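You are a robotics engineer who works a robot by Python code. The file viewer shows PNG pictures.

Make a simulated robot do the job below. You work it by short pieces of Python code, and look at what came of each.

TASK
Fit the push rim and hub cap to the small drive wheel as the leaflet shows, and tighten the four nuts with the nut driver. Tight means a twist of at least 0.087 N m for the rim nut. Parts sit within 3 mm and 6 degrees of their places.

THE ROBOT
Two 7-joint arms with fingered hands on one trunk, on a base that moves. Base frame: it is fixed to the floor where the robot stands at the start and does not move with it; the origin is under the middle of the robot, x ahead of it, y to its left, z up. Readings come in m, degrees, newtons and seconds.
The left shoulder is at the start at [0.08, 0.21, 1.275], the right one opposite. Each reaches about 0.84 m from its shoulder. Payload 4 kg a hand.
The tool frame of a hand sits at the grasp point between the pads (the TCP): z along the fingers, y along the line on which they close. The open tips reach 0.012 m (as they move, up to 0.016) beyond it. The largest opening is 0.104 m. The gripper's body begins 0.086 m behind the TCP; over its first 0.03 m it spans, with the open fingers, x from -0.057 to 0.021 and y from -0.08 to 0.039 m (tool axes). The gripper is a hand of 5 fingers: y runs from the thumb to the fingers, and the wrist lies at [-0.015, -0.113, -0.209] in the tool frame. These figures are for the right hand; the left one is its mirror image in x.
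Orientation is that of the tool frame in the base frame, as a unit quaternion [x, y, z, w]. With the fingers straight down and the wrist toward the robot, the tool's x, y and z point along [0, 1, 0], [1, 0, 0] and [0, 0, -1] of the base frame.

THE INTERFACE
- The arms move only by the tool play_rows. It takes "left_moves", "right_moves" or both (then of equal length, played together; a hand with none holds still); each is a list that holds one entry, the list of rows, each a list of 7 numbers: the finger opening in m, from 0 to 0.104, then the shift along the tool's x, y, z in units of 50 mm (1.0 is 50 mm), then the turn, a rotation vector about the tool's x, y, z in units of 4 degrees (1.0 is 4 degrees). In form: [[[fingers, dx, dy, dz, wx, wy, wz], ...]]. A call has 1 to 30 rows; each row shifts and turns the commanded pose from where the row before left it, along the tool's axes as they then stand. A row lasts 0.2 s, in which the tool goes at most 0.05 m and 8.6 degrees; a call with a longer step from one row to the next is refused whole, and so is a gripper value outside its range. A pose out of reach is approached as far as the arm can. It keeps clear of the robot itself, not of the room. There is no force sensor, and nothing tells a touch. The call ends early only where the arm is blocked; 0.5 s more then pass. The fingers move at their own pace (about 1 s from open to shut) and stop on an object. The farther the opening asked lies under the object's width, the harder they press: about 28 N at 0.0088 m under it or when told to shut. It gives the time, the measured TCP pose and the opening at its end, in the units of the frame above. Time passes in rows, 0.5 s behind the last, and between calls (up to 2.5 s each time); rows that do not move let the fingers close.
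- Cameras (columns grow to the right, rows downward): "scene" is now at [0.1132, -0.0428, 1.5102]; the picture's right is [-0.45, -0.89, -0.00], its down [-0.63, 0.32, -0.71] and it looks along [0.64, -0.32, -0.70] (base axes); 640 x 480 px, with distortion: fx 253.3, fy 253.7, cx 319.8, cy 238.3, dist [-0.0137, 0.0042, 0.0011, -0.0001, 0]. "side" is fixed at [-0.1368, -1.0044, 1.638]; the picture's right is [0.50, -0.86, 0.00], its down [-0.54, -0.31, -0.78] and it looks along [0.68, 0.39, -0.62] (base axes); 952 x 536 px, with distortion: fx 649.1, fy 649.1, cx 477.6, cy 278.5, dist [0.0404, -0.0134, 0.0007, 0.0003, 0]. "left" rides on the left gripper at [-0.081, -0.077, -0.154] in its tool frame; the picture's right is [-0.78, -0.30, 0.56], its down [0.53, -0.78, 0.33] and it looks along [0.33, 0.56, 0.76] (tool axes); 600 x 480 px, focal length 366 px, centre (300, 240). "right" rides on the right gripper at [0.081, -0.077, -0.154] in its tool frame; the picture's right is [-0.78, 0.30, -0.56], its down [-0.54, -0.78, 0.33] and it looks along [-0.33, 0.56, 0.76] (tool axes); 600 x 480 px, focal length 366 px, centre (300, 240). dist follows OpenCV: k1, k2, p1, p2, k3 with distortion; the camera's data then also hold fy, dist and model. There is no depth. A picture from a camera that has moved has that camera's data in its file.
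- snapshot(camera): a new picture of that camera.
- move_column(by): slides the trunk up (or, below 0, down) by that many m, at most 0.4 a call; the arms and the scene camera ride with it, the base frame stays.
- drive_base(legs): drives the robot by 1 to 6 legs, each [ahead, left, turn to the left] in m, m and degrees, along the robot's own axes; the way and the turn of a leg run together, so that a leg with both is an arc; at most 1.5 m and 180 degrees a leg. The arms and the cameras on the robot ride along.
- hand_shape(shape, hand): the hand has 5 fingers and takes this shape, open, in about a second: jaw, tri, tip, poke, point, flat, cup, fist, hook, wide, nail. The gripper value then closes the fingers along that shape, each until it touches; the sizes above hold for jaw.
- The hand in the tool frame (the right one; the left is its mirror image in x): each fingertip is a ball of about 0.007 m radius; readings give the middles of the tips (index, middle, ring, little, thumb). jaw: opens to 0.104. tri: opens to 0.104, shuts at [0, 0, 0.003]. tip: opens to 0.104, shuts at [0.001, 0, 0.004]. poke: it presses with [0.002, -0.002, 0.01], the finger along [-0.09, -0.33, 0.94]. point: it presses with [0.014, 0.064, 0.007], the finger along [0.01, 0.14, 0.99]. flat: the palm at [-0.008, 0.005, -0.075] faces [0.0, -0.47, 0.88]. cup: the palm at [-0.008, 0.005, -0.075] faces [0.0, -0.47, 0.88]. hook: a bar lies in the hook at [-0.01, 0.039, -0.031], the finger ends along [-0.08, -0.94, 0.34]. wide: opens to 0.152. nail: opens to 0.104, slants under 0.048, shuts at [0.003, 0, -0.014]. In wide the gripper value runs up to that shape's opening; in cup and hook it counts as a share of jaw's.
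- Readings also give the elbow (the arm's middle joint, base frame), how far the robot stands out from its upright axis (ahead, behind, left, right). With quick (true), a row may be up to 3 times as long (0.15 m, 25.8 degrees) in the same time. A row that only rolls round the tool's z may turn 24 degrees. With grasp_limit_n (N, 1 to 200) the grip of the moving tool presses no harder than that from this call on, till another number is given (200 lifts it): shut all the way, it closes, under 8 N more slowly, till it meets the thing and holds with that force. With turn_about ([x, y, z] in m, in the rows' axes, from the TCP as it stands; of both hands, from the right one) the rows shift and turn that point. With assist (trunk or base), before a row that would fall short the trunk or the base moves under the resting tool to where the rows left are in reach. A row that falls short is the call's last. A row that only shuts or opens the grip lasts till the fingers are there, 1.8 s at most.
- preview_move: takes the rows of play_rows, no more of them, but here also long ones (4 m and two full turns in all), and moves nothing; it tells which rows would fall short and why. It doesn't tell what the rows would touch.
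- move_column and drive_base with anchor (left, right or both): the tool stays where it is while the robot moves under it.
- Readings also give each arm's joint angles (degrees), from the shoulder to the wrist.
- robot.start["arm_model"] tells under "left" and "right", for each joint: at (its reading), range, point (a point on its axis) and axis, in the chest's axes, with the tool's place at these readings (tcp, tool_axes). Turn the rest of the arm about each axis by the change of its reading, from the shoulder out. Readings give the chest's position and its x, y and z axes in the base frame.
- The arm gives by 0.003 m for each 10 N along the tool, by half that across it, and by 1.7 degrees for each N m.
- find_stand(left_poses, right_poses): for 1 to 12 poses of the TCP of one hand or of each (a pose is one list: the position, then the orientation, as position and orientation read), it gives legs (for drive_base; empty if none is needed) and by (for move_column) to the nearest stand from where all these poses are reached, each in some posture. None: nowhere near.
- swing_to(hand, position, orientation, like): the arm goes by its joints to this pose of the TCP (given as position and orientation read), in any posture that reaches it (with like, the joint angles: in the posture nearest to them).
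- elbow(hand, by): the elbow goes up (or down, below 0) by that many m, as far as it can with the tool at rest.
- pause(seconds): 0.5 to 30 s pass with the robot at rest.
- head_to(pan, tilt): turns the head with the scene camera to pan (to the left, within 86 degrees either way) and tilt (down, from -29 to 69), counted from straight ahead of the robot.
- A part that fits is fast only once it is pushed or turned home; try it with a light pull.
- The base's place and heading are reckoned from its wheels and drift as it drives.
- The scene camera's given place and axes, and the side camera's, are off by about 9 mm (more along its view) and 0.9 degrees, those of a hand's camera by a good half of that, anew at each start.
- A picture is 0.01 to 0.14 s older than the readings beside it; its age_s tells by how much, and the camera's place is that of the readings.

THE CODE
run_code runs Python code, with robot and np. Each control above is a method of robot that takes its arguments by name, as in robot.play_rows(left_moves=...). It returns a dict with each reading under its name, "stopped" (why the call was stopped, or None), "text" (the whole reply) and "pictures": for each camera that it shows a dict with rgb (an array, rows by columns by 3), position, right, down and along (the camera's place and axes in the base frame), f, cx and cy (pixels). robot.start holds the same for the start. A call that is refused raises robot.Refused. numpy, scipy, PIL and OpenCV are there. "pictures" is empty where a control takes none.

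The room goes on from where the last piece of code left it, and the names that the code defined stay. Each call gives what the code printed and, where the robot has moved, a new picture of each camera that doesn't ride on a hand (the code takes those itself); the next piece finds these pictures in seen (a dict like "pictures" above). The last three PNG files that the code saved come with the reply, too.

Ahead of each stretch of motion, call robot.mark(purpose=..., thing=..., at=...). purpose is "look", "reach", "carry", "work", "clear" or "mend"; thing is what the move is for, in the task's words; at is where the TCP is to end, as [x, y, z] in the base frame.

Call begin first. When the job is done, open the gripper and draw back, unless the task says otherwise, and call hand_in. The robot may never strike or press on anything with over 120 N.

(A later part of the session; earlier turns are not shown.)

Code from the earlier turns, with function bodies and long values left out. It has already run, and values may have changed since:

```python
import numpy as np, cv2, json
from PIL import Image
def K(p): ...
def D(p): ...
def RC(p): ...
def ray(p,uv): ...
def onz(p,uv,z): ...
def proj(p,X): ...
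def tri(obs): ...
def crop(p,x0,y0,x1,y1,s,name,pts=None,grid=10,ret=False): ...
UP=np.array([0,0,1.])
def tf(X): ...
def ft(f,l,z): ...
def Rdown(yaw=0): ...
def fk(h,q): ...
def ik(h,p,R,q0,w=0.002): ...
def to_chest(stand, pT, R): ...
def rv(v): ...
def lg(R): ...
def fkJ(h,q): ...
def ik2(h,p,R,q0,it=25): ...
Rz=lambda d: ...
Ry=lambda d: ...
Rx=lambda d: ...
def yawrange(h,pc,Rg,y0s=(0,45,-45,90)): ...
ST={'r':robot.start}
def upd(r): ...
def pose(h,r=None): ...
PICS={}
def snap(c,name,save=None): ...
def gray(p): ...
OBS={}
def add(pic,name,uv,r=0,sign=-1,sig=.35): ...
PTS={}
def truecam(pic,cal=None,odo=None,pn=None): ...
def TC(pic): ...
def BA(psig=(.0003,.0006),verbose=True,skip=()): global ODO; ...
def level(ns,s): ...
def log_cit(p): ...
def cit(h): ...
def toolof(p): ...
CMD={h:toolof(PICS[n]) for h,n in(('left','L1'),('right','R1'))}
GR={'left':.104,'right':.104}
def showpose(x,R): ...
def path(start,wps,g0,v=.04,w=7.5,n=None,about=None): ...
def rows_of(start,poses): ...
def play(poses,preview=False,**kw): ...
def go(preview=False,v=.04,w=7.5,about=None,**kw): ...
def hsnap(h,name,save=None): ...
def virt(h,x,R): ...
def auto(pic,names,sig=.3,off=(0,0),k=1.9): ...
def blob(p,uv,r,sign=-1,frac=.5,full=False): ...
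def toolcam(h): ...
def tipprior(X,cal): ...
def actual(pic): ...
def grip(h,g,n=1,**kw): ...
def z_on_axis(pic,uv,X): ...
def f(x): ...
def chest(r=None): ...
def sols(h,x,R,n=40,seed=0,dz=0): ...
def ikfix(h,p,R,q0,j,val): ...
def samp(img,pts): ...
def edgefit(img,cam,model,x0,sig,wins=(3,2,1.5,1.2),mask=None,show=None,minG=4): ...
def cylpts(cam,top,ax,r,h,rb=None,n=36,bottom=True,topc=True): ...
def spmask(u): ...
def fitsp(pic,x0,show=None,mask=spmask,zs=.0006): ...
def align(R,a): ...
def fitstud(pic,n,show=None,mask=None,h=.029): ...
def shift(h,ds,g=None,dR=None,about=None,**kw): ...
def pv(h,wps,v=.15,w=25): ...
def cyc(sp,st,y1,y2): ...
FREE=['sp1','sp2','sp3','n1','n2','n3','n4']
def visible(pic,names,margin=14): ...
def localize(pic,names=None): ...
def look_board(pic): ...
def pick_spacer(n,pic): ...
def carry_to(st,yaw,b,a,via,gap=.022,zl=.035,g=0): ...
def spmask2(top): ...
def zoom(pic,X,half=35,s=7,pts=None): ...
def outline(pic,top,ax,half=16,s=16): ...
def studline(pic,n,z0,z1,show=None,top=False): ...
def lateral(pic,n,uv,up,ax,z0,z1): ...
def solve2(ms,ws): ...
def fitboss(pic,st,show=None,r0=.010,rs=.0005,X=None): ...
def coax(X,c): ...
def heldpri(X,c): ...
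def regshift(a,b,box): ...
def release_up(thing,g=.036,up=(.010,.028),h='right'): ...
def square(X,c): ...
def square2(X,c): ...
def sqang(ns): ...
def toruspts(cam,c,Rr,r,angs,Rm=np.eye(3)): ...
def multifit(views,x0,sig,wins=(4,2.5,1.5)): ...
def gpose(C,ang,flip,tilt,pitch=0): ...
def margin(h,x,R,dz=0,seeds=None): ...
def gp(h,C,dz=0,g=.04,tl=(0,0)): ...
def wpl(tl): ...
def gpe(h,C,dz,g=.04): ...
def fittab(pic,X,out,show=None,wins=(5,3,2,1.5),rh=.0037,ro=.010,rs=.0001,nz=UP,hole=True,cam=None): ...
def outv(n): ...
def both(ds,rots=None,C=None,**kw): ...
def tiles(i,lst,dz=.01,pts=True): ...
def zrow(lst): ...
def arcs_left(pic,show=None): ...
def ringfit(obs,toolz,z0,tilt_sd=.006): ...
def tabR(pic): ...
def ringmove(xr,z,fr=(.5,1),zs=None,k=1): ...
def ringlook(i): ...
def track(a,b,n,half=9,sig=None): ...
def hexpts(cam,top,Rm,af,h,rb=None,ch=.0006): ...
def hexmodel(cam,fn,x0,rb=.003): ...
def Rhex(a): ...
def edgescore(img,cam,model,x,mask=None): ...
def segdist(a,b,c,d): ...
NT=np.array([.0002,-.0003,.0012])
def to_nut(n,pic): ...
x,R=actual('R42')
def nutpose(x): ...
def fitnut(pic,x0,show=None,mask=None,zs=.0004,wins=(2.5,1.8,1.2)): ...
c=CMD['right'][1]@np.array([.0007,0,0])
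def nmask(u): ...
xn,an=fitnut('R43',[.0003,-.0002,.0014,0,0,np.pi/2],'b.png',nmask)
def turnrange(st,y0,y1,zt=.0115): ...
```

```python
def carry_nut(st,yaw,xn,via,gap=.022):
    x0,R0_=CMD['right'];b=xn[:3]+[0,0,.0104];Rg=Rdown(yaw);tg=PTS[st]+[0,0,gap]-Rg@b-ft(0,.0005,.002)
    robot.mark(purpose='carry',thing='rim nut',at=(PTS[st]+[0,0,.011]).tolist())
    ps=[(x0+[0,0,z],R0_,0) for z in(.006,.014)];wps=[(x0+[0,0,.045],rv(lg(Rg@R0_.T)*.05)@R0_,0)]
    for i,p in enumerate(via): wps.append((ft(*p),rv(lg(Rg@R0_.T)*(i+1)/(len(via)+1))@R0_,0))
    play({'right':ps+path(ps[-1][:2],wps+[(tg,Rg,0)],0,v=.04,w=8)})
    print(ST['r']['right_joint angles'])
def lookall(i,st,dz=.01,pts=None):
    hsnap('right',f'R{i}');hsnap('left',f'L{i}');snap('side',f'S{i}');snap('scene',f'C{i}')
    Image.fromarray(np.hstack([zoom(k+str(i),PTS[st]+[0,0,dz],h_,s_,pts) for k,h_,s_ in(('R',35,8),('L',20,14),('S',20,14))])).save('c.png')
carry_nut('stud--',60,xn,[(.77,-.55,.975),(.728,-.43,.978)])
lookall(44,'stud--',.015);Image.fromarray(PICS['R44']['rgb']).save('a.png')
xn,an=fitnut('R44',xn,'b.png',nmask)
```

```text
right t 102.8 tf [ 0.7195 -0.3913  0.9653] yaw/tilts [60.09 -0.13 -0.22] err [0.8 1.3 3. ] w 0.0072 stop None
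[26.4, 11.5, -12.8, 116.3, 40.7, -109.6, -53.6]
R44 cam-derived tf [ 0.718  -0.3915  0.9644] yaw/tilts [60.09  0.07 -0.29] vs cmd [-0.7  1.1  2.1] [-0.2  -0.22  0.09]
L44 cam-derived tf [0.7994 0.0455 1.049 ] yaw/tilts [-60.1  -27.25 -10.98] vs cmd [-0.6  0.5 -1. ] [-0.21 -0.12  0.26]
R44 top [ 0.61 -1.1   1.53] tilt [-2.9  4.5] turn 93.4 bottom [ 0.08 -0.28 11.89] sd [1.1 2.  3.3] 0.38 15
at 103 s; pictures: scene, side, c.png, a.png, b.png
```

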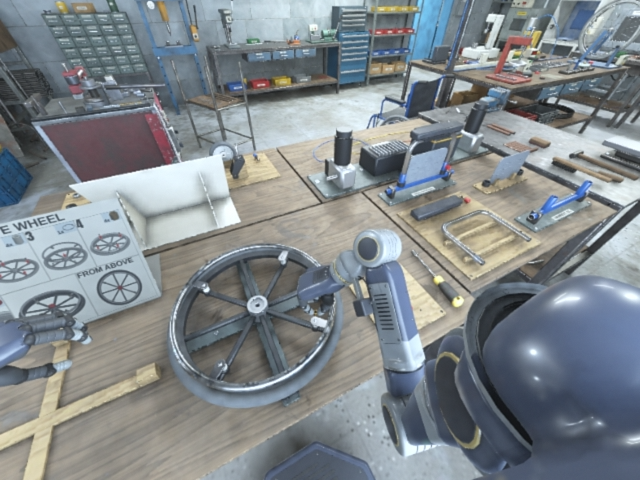

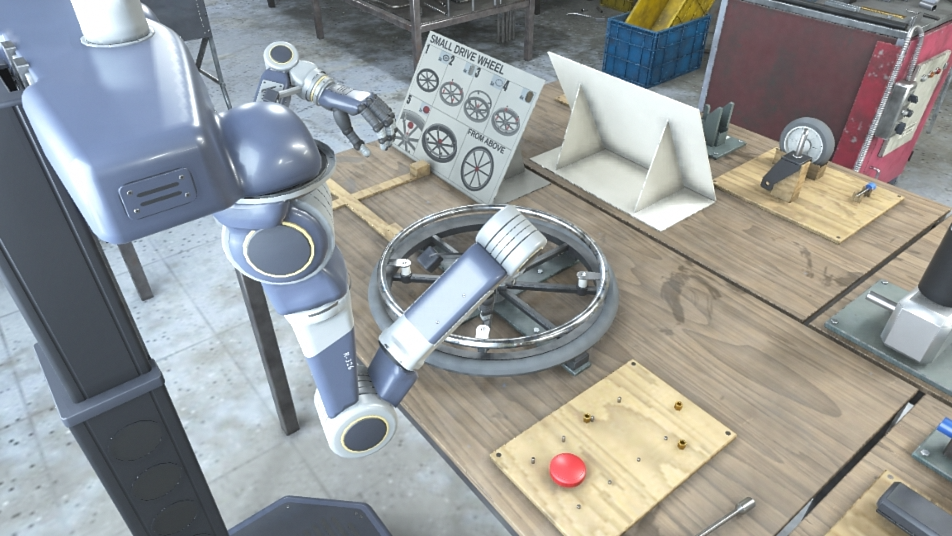

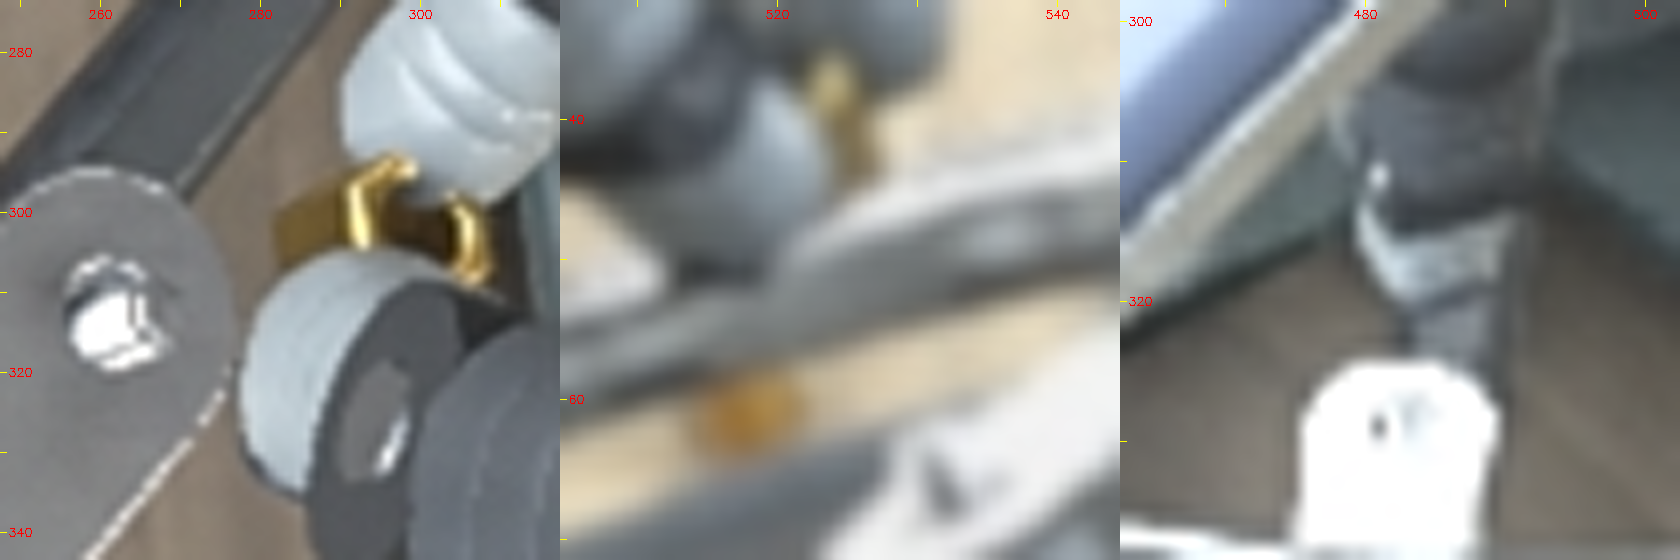

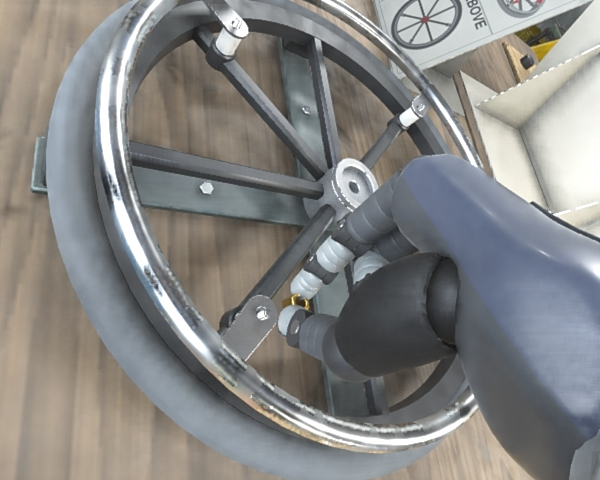

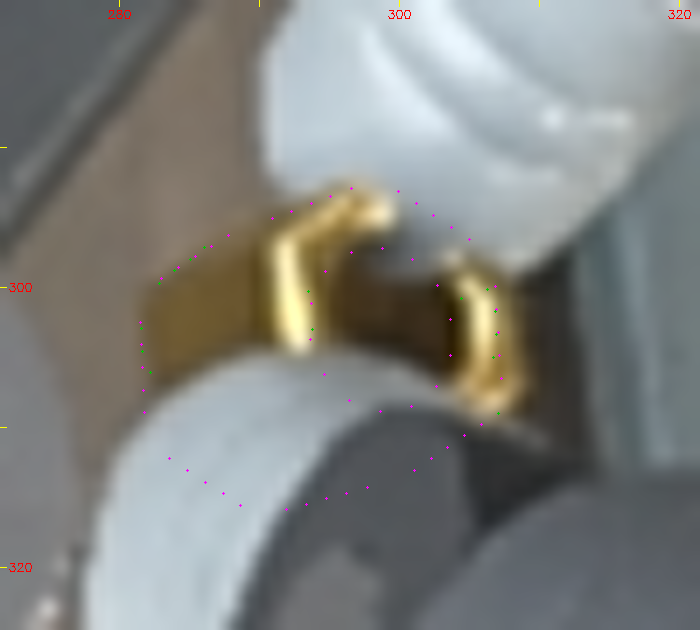

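```python
print(add('R44','bolt4',(206.5,187.5),sig=.7),add('R44','bolt1',(306,110.3),sig=.7),add('R44','hub',(354,187),10,sig=.9))
crop(PICS['R44'],240,292,285,332,16,'a.png')
Image.fromarray(zrow([('R44',PTS['bolt4'],20),('R44',PTS['bolt1'],20),('R44',PTS['stud-+'],20),('R44',PTS['stud++'],20)])).save('b.png')
```

```text
[206.5 187.5] [306.  110.3] [353.226 187.079]
at 103 s; pictures: a.png, b.png
```

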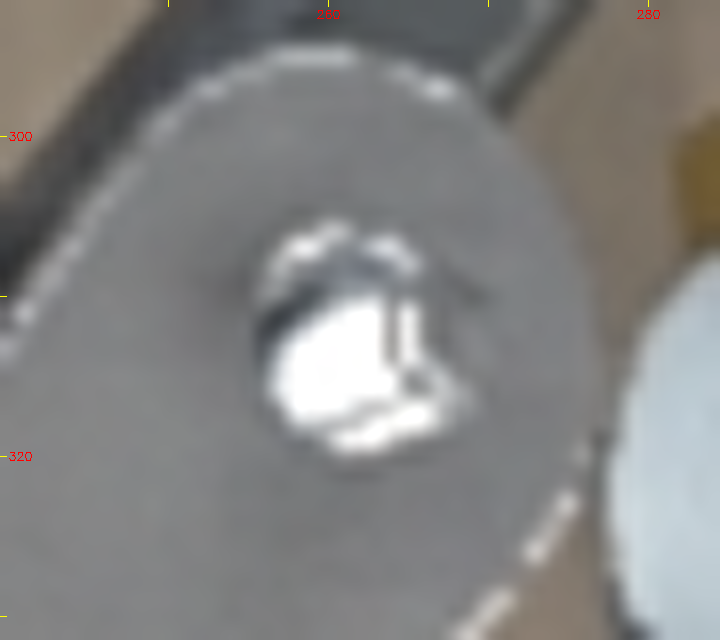

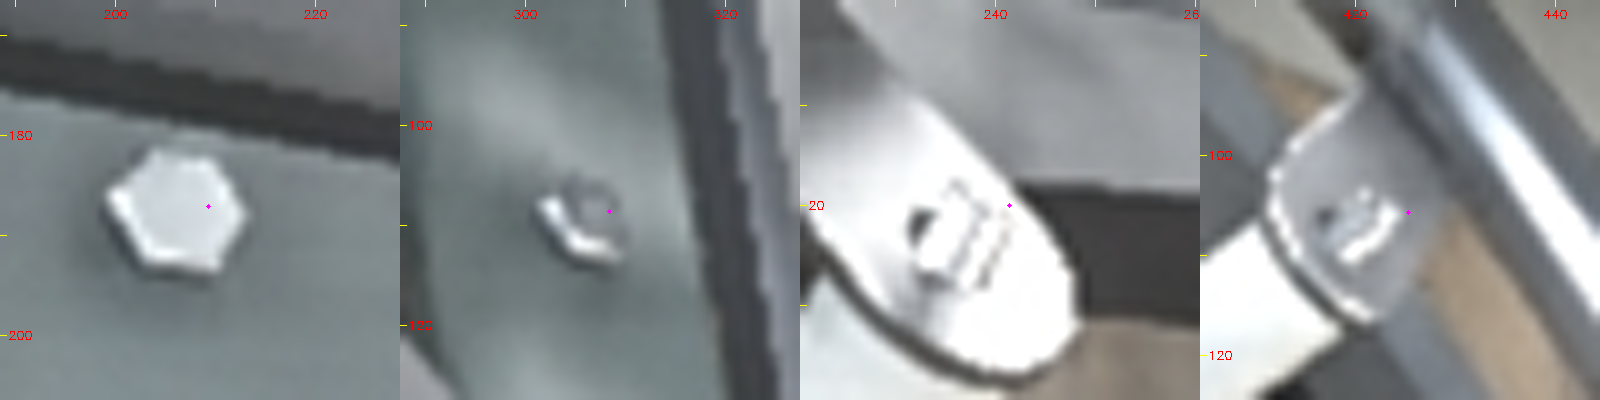

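```python
add('R44','bolt4',(206.6,186.8),sig=.5);add('R44','bolt1',(306.8,108.5),sig=.5);add('R44','stud-+',(238.3,19.5),sig=1.);add('R44','stud++',(422,104.8),sig=1.);add('R44','stud--',(267.3,312.8),sig=1.)
localize('R44')
def offset_in_hand(pic,uv,z,b):
    x,R=actual(pic);S=onz(TC(pic),uv,z);d=x+R@b-S;print(showpose(x,R),'stud',tf(S),'foot-stud',np.round(tf(d)*1e3,2));return d,S
bn=np.array([.00005,-.0004,.0118])
d,S=offset_in_hand('R44',(267.3,312.8),PTS['stud--'][2],bn);print(tf(PTS['stud--']))
print([ (n,np.round(proj(TC('R44'),PTS[n])[0]-OBS[('R44',n)][0],1)) for (q,n) in OBS if q=='R44'])
uv=fittab('R44',PTS['stud--']-[0,0,.0055],outv('h--'),'a.png',rh=.0036,ro=.0105,hole=False);print(z_on_axis('R44',uv,S)-S[2])
```

```text
R44 loc [ 1.  -1.2  1.1] [ 0.   -0.03 -0.02] cost 4.1 6
tf [ 0.7195 -0.3922  0.9656] yaw/tilts [60.07  0.05 -0.32] stud [ 0.7188 -0.3919  0.9304] foot-stud [ 0.42 -0.71 23.33]
[ 0.7185 -0.3924  0.9304]
[('bolt4', array([ 0.3, -0.1])), ('bolt1', array([-0.3, -0.2])), ('hub', array([ 0.2, -0.1])), ('stud-+', array([0.5, 0.1])), ('stud++', array([1.3, 0.6])), ('stud--', array([-0.4,  0.9]))]
R44 tab [261.18 312.28] [-1.2  -3.12] r [ 3.6  10.82] 0.46 32
-0.00635032673230107
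at 103 s; pictures: a.png
```

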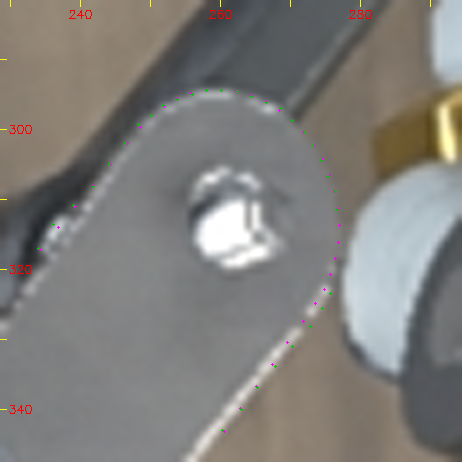

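```python
TABOFF={'stud--':onz(TC('R44'),uv,S[2]-.006)-S}
c=np.r_[-d[:2],0];g=d[2]
shift('right',[c+[0,0,-z] for z in(.007,.015,g-.003,g-.001)])
lookall(45,'stud--',.003)
def tabcheck(pic,st,b,show=None,mask=None):
    """foot of the held part against the stud, from the tab's outline"""
    p=TC(pic);X=PTS[st]+TABOFF[st];out=outv('h'+st[4:]);bb=np.cross(UP,out)
    def model(x):
        c=X+[x[0],x[1],0];C=lambda th,r:c+r*(np.outer(np.cos(th),out)+np.outer(np.sin(th),bb))
        t2=np.linspace(np.pi/2,np.pi*1.5,30);Pm=[C(t2,.0108)];Tm=[C(t2+.02,.0108)]
        for sg in(-1,1):
            for s_ in np.linspace(.002,.022,10): Pm+=[(c+sg*.0108*bb+s_*out)[None]];Tm+=[Pm[-1]+.0003*out]
        return np.vstack(Pm),np.vstack(Tm)
    u=proj(p,X)[0].astype(int)
    x,sd,rms,m=edgefit(p['rgb'],p,model,[0,0],[.002,.002],wins=(5,3,2,1.5),mask=mask or(lambda u:(u[:,0]<277)|((u[:,0]<288)&(u[:,1]<294))),show=show and((u[0]-35,u[1]-35,u[0]+35,u[1]+40),8,show))
    xx,R=actual(pic);S=PTS[st]+[x[0],x[1],0];d=xx+R@b-S;print(pic,'foot-stud',np.round(tf(d)*1e3,2),'sd',np.round(sd*1e3,2),round(rms,2),m);return d
for n,hf in(('bolt4',11),('bolt1',8)): track('R44','R45',n,hf)
localize('R45')
d=tabcheck('R45','stud--',bn,'a.png');xn2,an=fitnut('R45',xn,None,nmask)
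```

```text
right t 104.7 tf [ 0.7184 -0.3906  0.9415] yaw/tilts [60.19 -0.02 -0.23] err [0.1 1.4 1.6] w 0.006 stop None
R45 cam-derived tf [ 0.719  -0.3915  0.9413] yaw/tilts [60.16  0.03 -0.26] vs cmd [0.7 0.5 1.3] [-0.15 -0.21  0.16]
L45 cam-derived tf [0.8006 0.0458 1.0499] yaw/tilts [-60.01 -27.2  -10.97] vs cmd [ 0.6  0.8 -0.1] [-0.16 -0.11  0.36]
bolt4 [219.9 173.2] [ 0.7 -0.6] cc 0.98; bolt1 [321.   95.3] [ 0.2 -0.3] cc 0.96; R45 loc [-0.3 -0.1 -0.2] [-0.    0.01  0.01] cost 0.3 2
R45 foot-stud [-0.54  0.14 -1.21] sd [0.12 0.05] 0.41 21
R45 top [ 0.25 -1.59  1.63] tilt [-2.7  8.8] turn 83.2 bottom [-0.24  0.   11.89] sd [0.9 1.6 2.3] 0.36 17
at 105 s; pictures: scene, side, c.png, a.png
```

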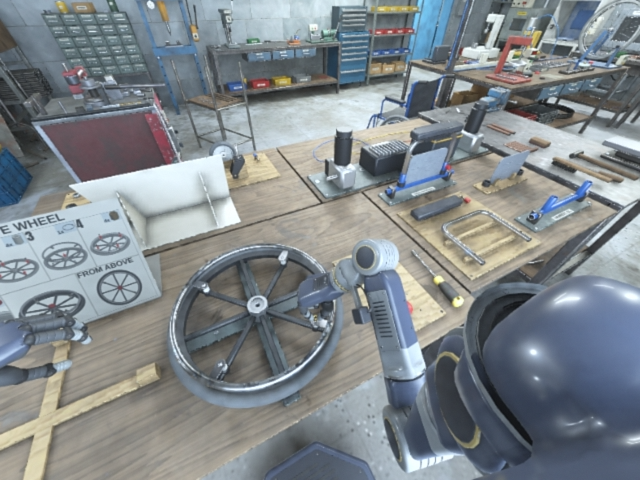

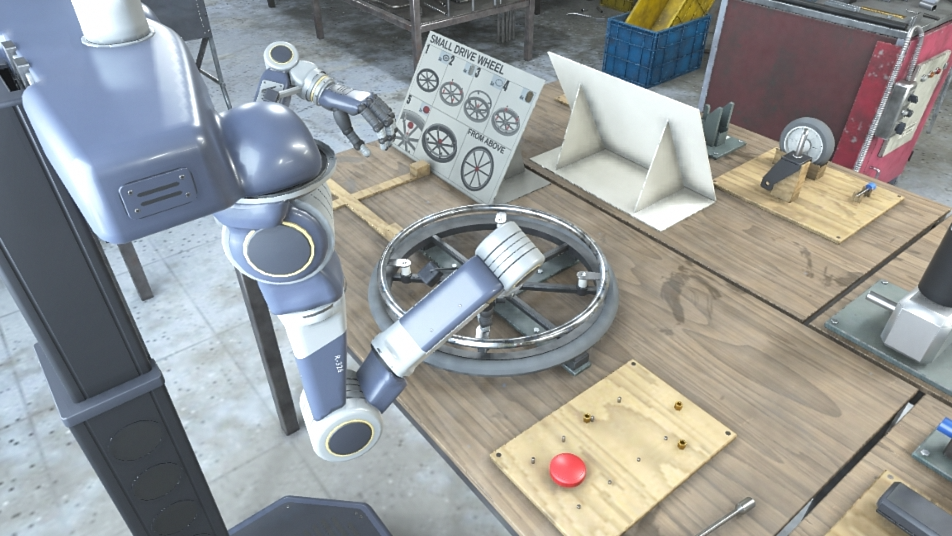

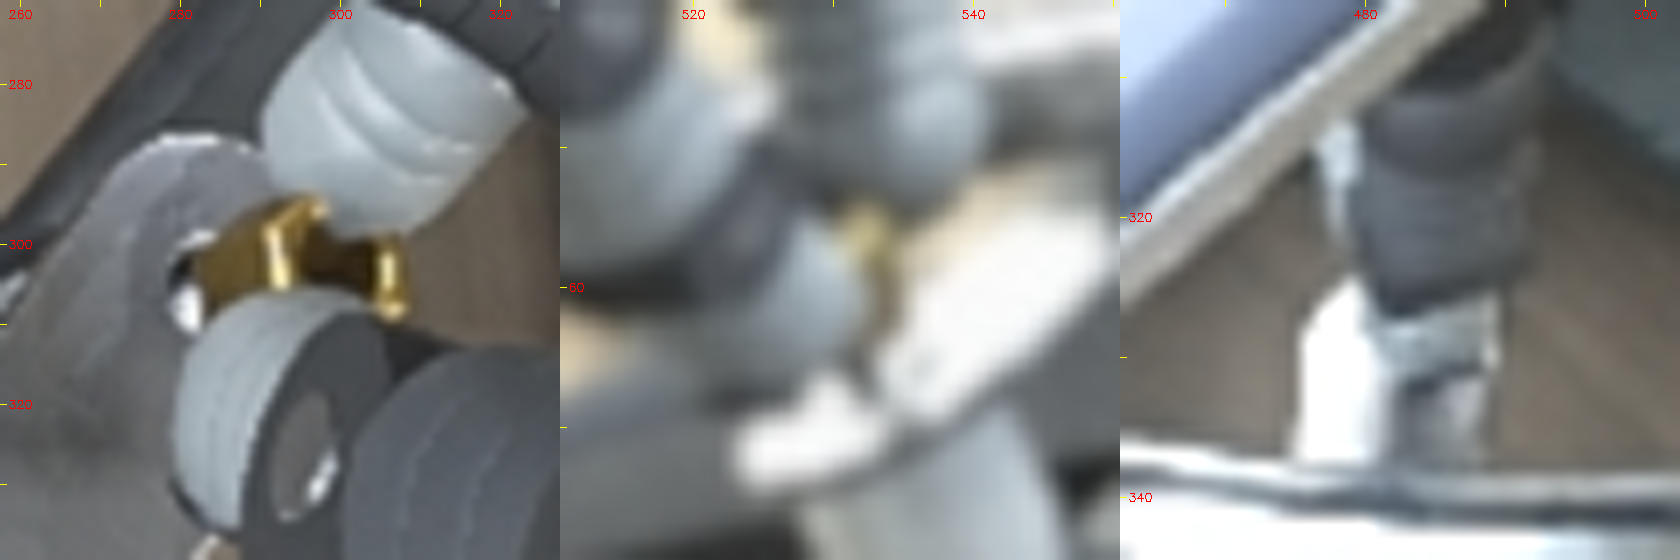

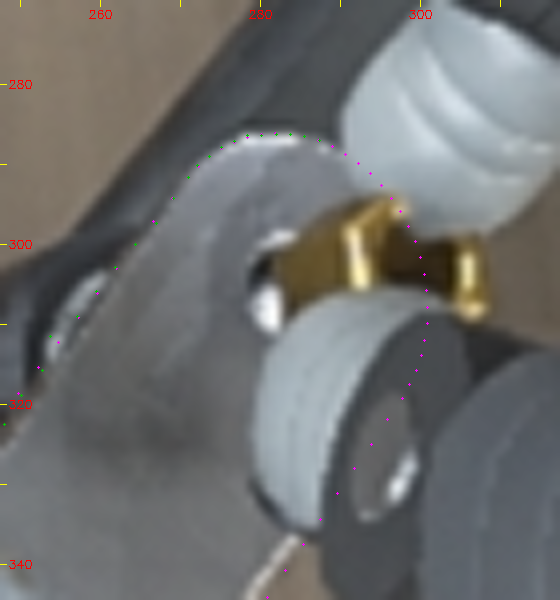

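```python
def twist(h,deg,dz,about,step=12,c=np.zeros(3),pre=(),post=(),g=None,**kw):
    x,R=CMD[h];g=GR[h] if g is None else g;ab=np.array(about);A=x+R@ab;ps=[(x+d,R,g) for d in pre];A=A+(pre[-1] if len(pre) else 0)
    n=max(1,int(np.ceil(abs(deg)/step)));wt=np.ones(n+(2 if n>3 else 0))
    if n>3: wt[0]=wt[-1]=.5
    for f in np.cumsum(wt)/wt.sum():
        R2=Rz(deg*f)@R;ps.append((A+[0,0,dz*f]+c*f-R2@ab,R2,g))
    ps+=[(ps[-1][0]+d,ps[-1][1],g) for d in post]
    return play({h:ps},**kw)
robot.mark(purpose='work',thing='rim nut',at=(PTS['stud--']+[0,0,.009]).tolist())
twist('right',-90,-.0005,bn,step=8.4,pre=[np.r_[-d[:2]*.7,-.0012]])
lookall(46,'stud--',.003);Image.fromarray(PICS['R46']['rgb']).save('a.png');print(ST['r']['right_fingertips'][0],ST['r']['right_fingertips'][4])
xn2,an=fitnut('R46',xn,'b.png',nmask)
```

```text
right t 107.7 tf [ 0.7196 -0.3919  0.942 ] yaw/tilts [-29.62  -0.32   0.03] err [0.9 0.7 3.8] w 0.0063 stop None
R46 cam-derived tf [ 0.7191 -0.3918  0.9421] yaw/tilts [-29.71  -0.32  -0.05] vs cmd [0.4 0.8 3.8] [-0.2  -0.25  0.29]
L46 cam-derived tf [0.8003 0.0459 1.05  ] yaw/tilts [-60.02 -27.22 -10.95] vs cmd [0.3 0.9 0. ] [-0.17 -0.13  0.35]
[0.0005, 0.0077, 0.0045] [0.0002, -0.0119, 0.0037]
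R46 top [ 0.45 -1.16  1.46] tilt [-3.1  2.1] turn 81.9 bottom [-0.11 -0.78 11.83] sd [0.9 2.2 2.7] 0.27 19
at 108 s; pictures: scene, side, c.png, a.png, b.png
```

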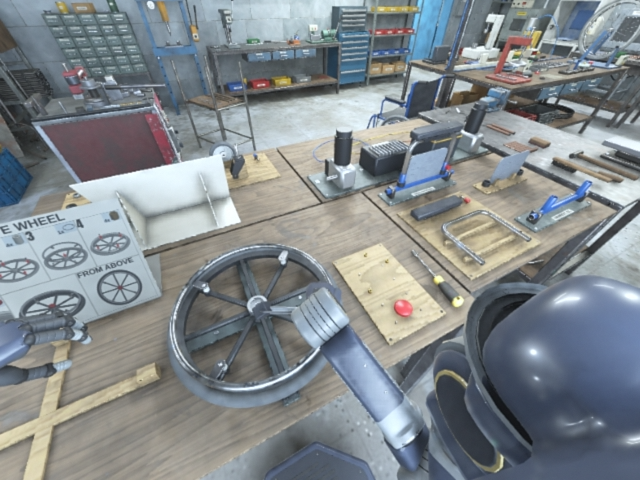

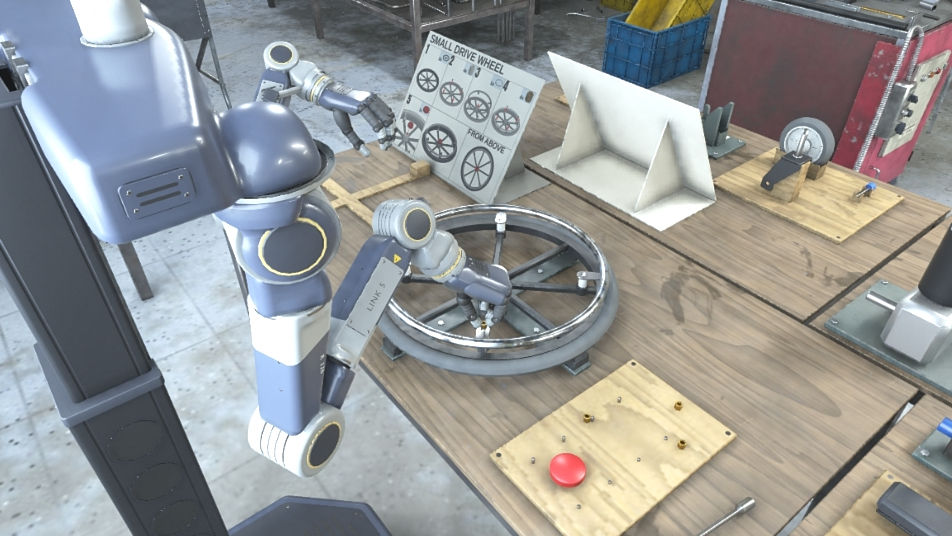

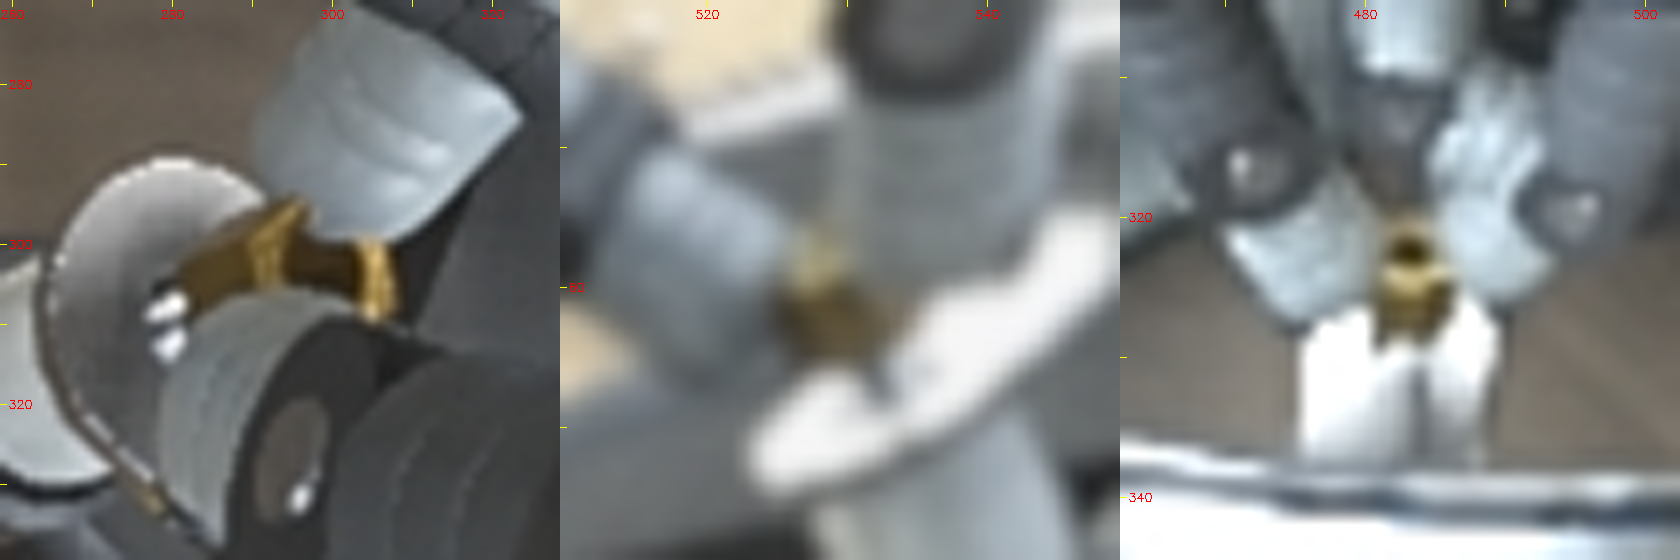

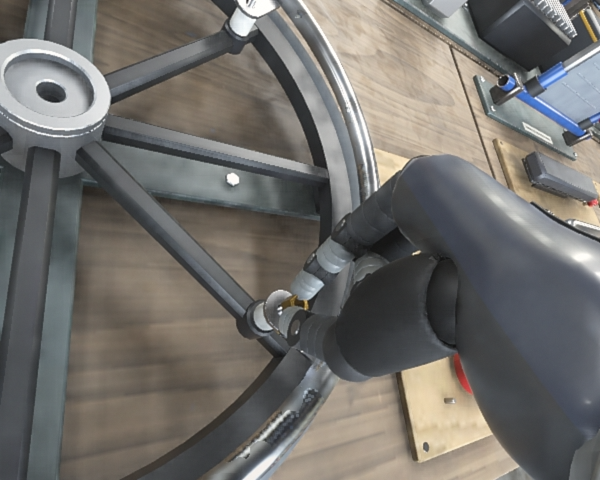

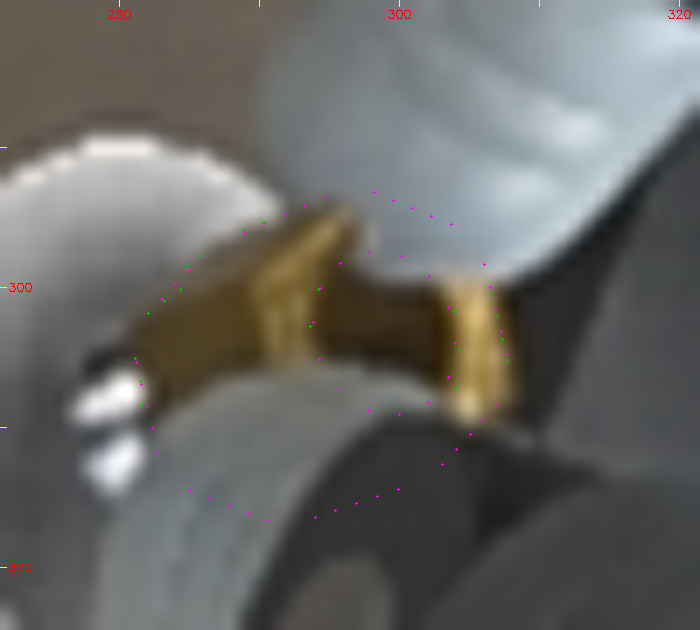

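```python
def nuttop(i,st,uS=None,uL=None,uR=None):
    ob=[]
    if uS is not None: ob.append((TC(f'S{i}'),blob(PICS[f'S{i}'],uS,2.6)));print('S',ob[-1][1],'height over stud top %.2f'%((z_on_axis(f'S{i}',ob[-1][1],PTS[st])-PTS[st][2])*1e3))
nuttop(46,'stud--',(483,322.2))
twist('right',-105,-.0006,bn,step=10)
lookall(47,'stud--',.003);Image.fromarray(PICS['R47']['rgb']).save('a.png');print(ST['r']['right_joint angles'],tf(ST['r']['right_elbow']))
xn2,an=fitnut('R47',xn,'b.png',nmask)
```

```text
S [483.0968 322.4814] height over stud top 8.56
right t 111.5 tf [ 0.7186 -0.3932  0.9411] yaw/tilts [-134.85   -0.2     0.16] err [ 0.6 -0.6  3.5] w 0.0073 stop None
R47 cam-derived tf [ 0.7195 -0.3933  0.9421] yaw/tilts [-134.82   -0.24    0.19] vs cmd [ 1.5 -0.7  4.5] [-0.3   0.03  0.18]
L47 cam-derived tf [0.7979 0.046  1.0493] yaw/tilts [-60.05 -27.2  -10.99] vs cmd [-2.1  1.  -0.7] [-0.17 -0.09  0.3 ]
[-63.9, 53.9, 76.9, 86.8, -88.0, -113.8, 108.8] [ 0.5085 -0.2078  1.0937]
R47 top [-0.01 -2.64  1.62] tilt [-1.5  9.8] turn 81.6 bottom [-0.28 -0.86 11.86] sd [1.1 2.3 3.2] 0.6 18
at 112 s; pictures: scene, side, c.png, a.png, b.png
```

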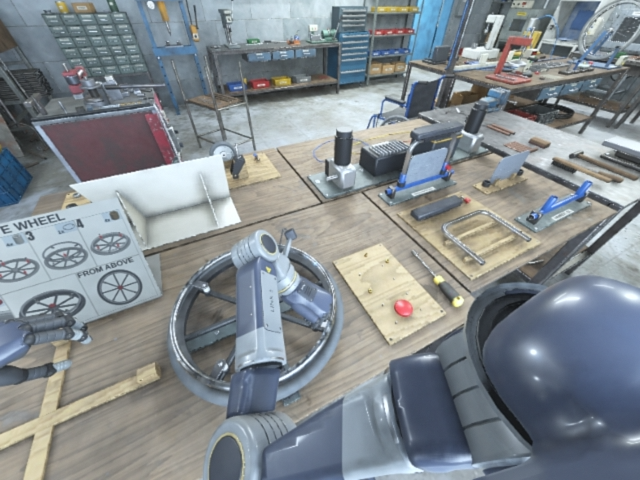

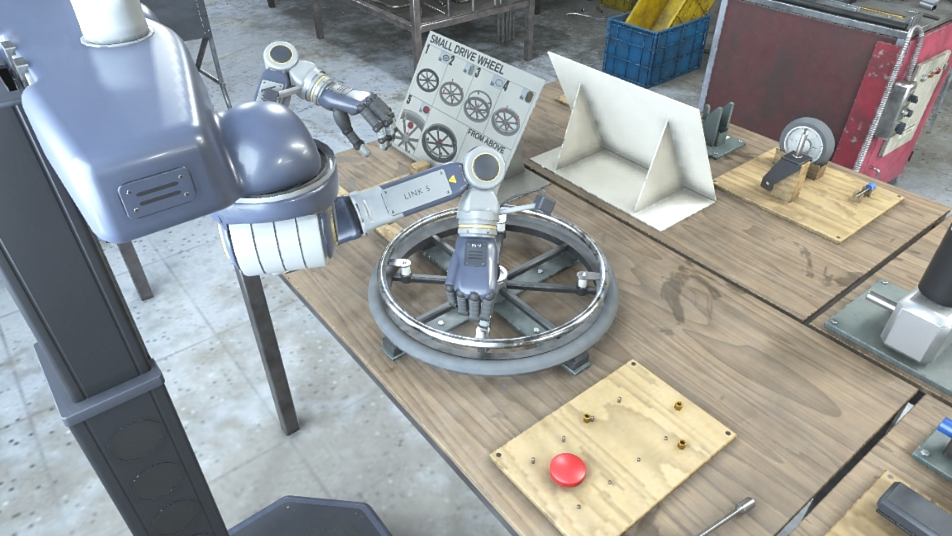

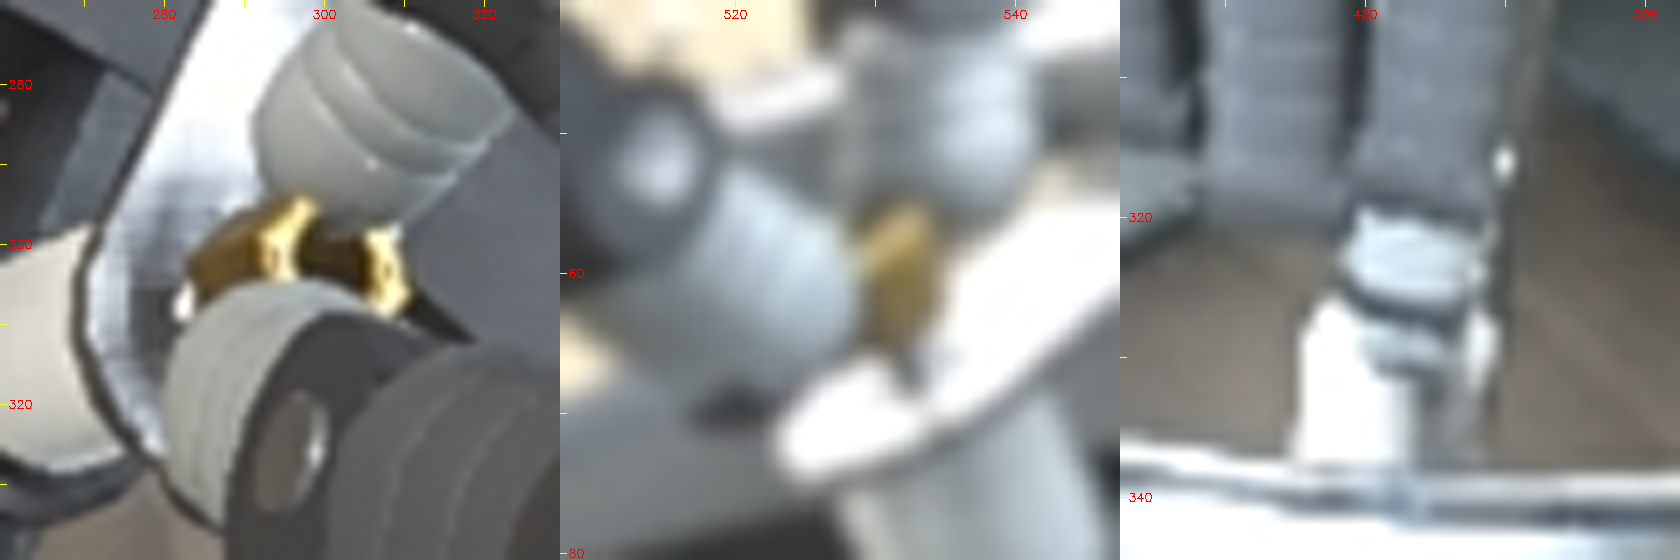

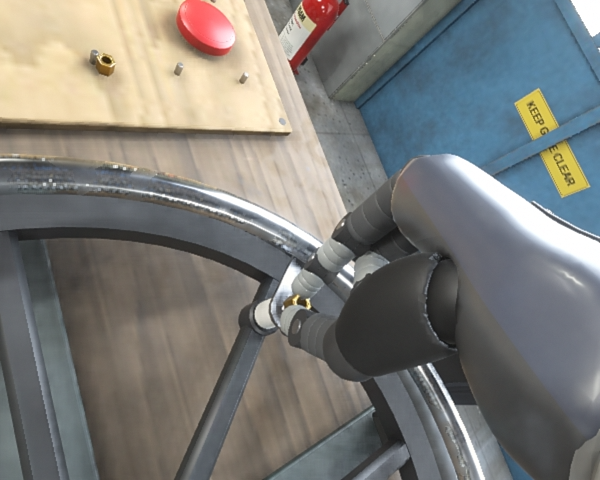

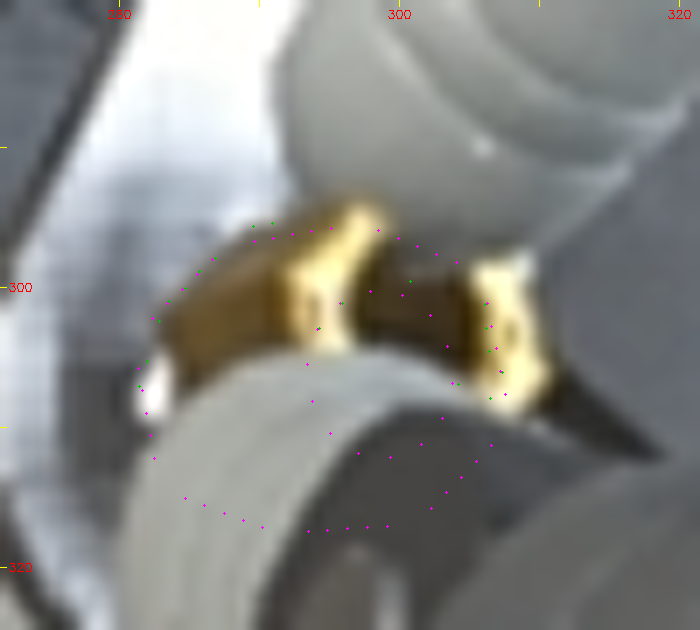

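```python
shift('right',[[0,0,.002],[0,0,.0042]])
lookall(48,'stud--',.003)
Image.fromarray(np.vstack([np.hstack([crop(PICS[k],255,280,325,335,9,None,ret=True) for k in('R47','R48')]),np.hstack([crop(PICS[k],515,48,550,78,18,None,ret=True) for k in('L47','L48')])])).save('a.png')
```

```text
right t 112.4 tf [ 0.7175 -0.394   0.9465] yaw/tilts [-134.85    0.07    0.34] err [-0.5 -1.4  4.7] w 0.0073 stop None
R48 cam-derived tf [ 0.7182 -0.3938  0.9455] yaw/tilts [-134.77   -0.04    0.23] vs cmd [ 0.2 -1.2  3.6] [-0.19 -0.14  0.23]
L48 cam-derived tf [0.7977 0.0459 1.049 ] yaw/tilts [-60.03 -27.19 -11.02] vs cmd [-2.3  0.9 -1. ] [-0.17 -0.07  0.31]
at 112 s; pictures: scene, side, c.png, a.png
```

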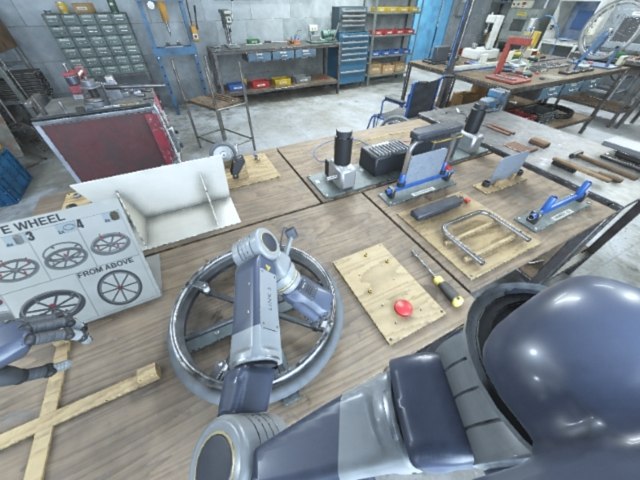

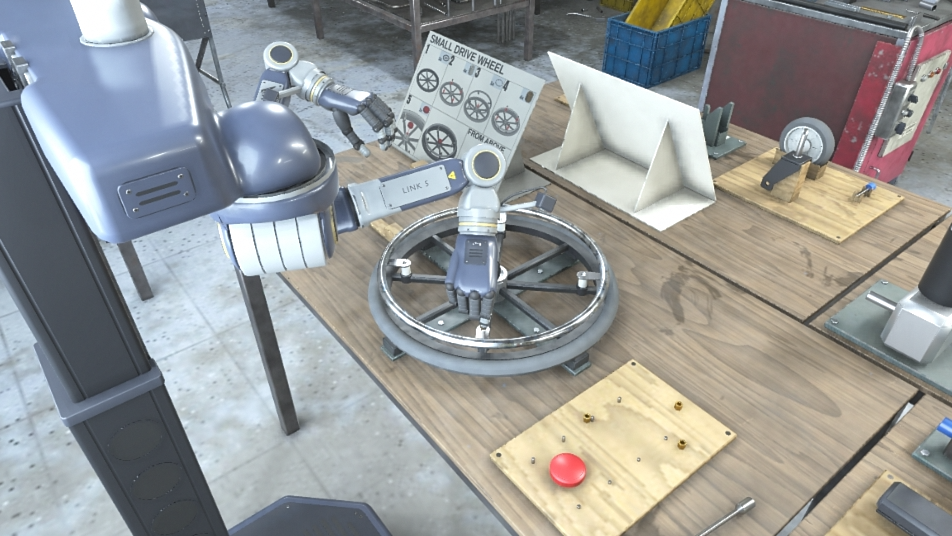

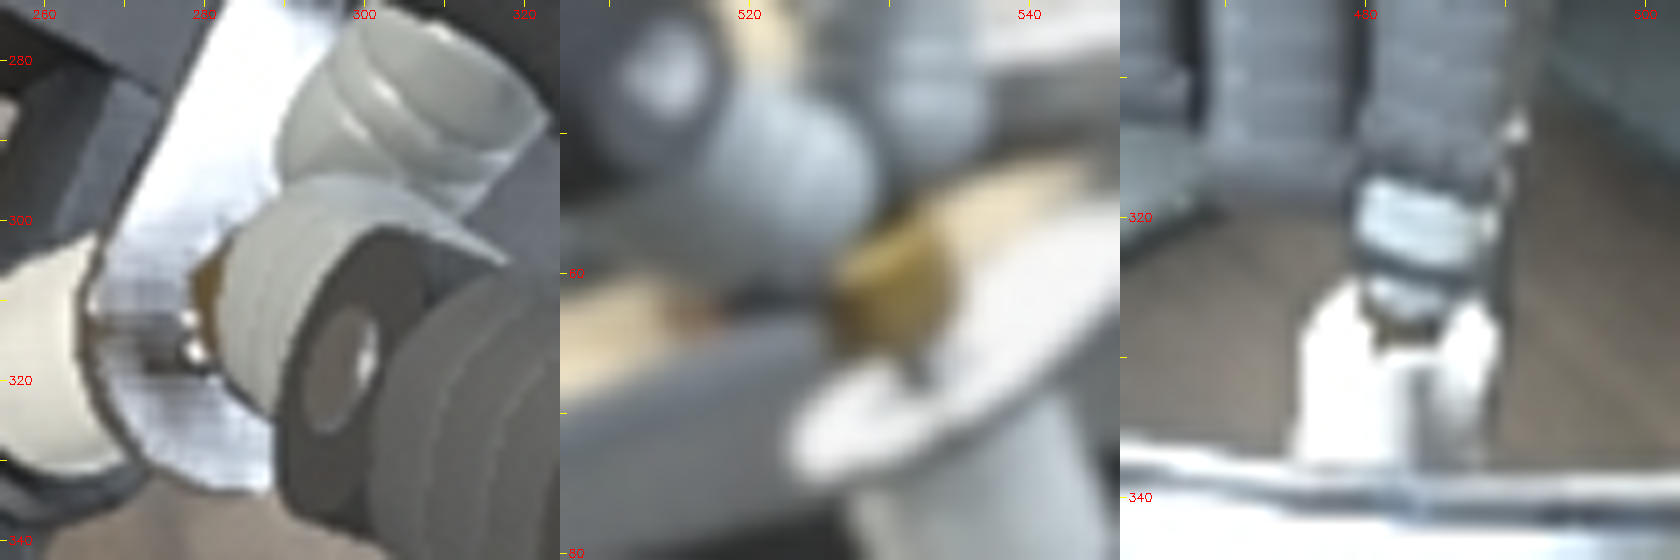

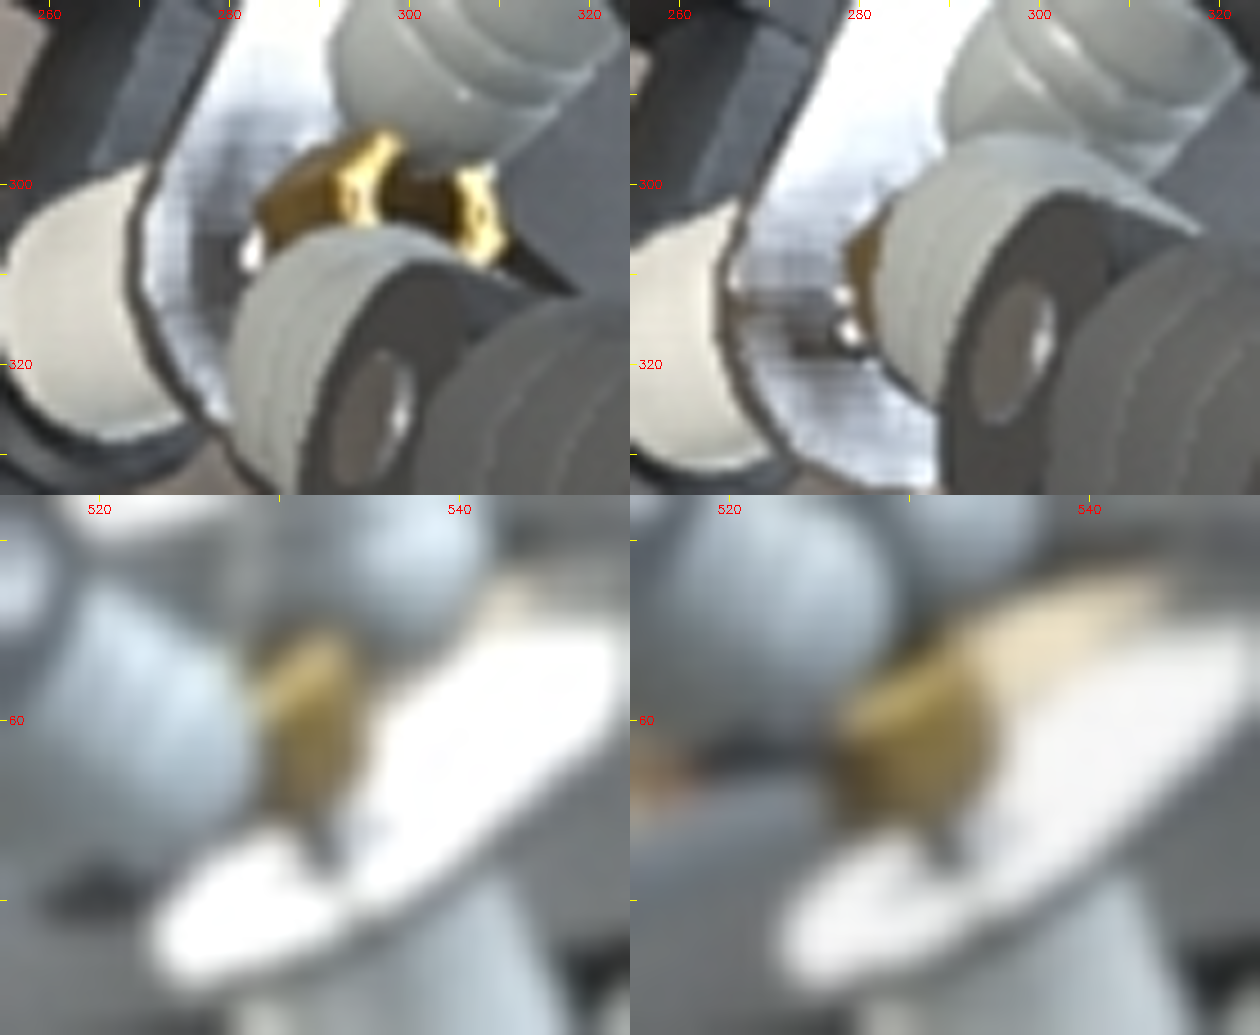

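```python
robot.mark(purpose='clear',thing='rim nut',at=(CMD['right'][0]+[0,0,.035]).tolist())
x0,R0_=CMD['right']
play({'right':[(x0+[0,0,.008],R0_,.012),(x0+[0,0,.022],Rz(8)@R0_,.024),(x0+[0,0,.032],Rz(16)@R0_,.024)]})
lookall(49,'stud--',.003);Image.fromarray(PICS['R49']['rgb']).save('a.png')
crop(PICS['R49'],235,290,290,340,14,'b.png')
```

```text
right t 114.1 tf [ 0.7185 -0.3921  0.9772] yaw/tilts [-118.63    0.12    0.11] err [0.5 0.5 3.4] w 0.0229 stop None
R49 cam-derived tf [ 0.7186 -0.3918  0.9778] yaw/tilts [-118.73    0.1     0.03] vs cmd [0.5 0.8 4. ] [ 0.07 -0.08  0.27]
L49 cam-derived tf [0.798 0.046 1.049] yaw/tilts [-60.03 -27.17 -11.02] vs cmd [-2.  1. -1.] [-0.16 -0.06  0.31]
at 114 s; pictures: scene, side, c.png, a.png, b.png
```

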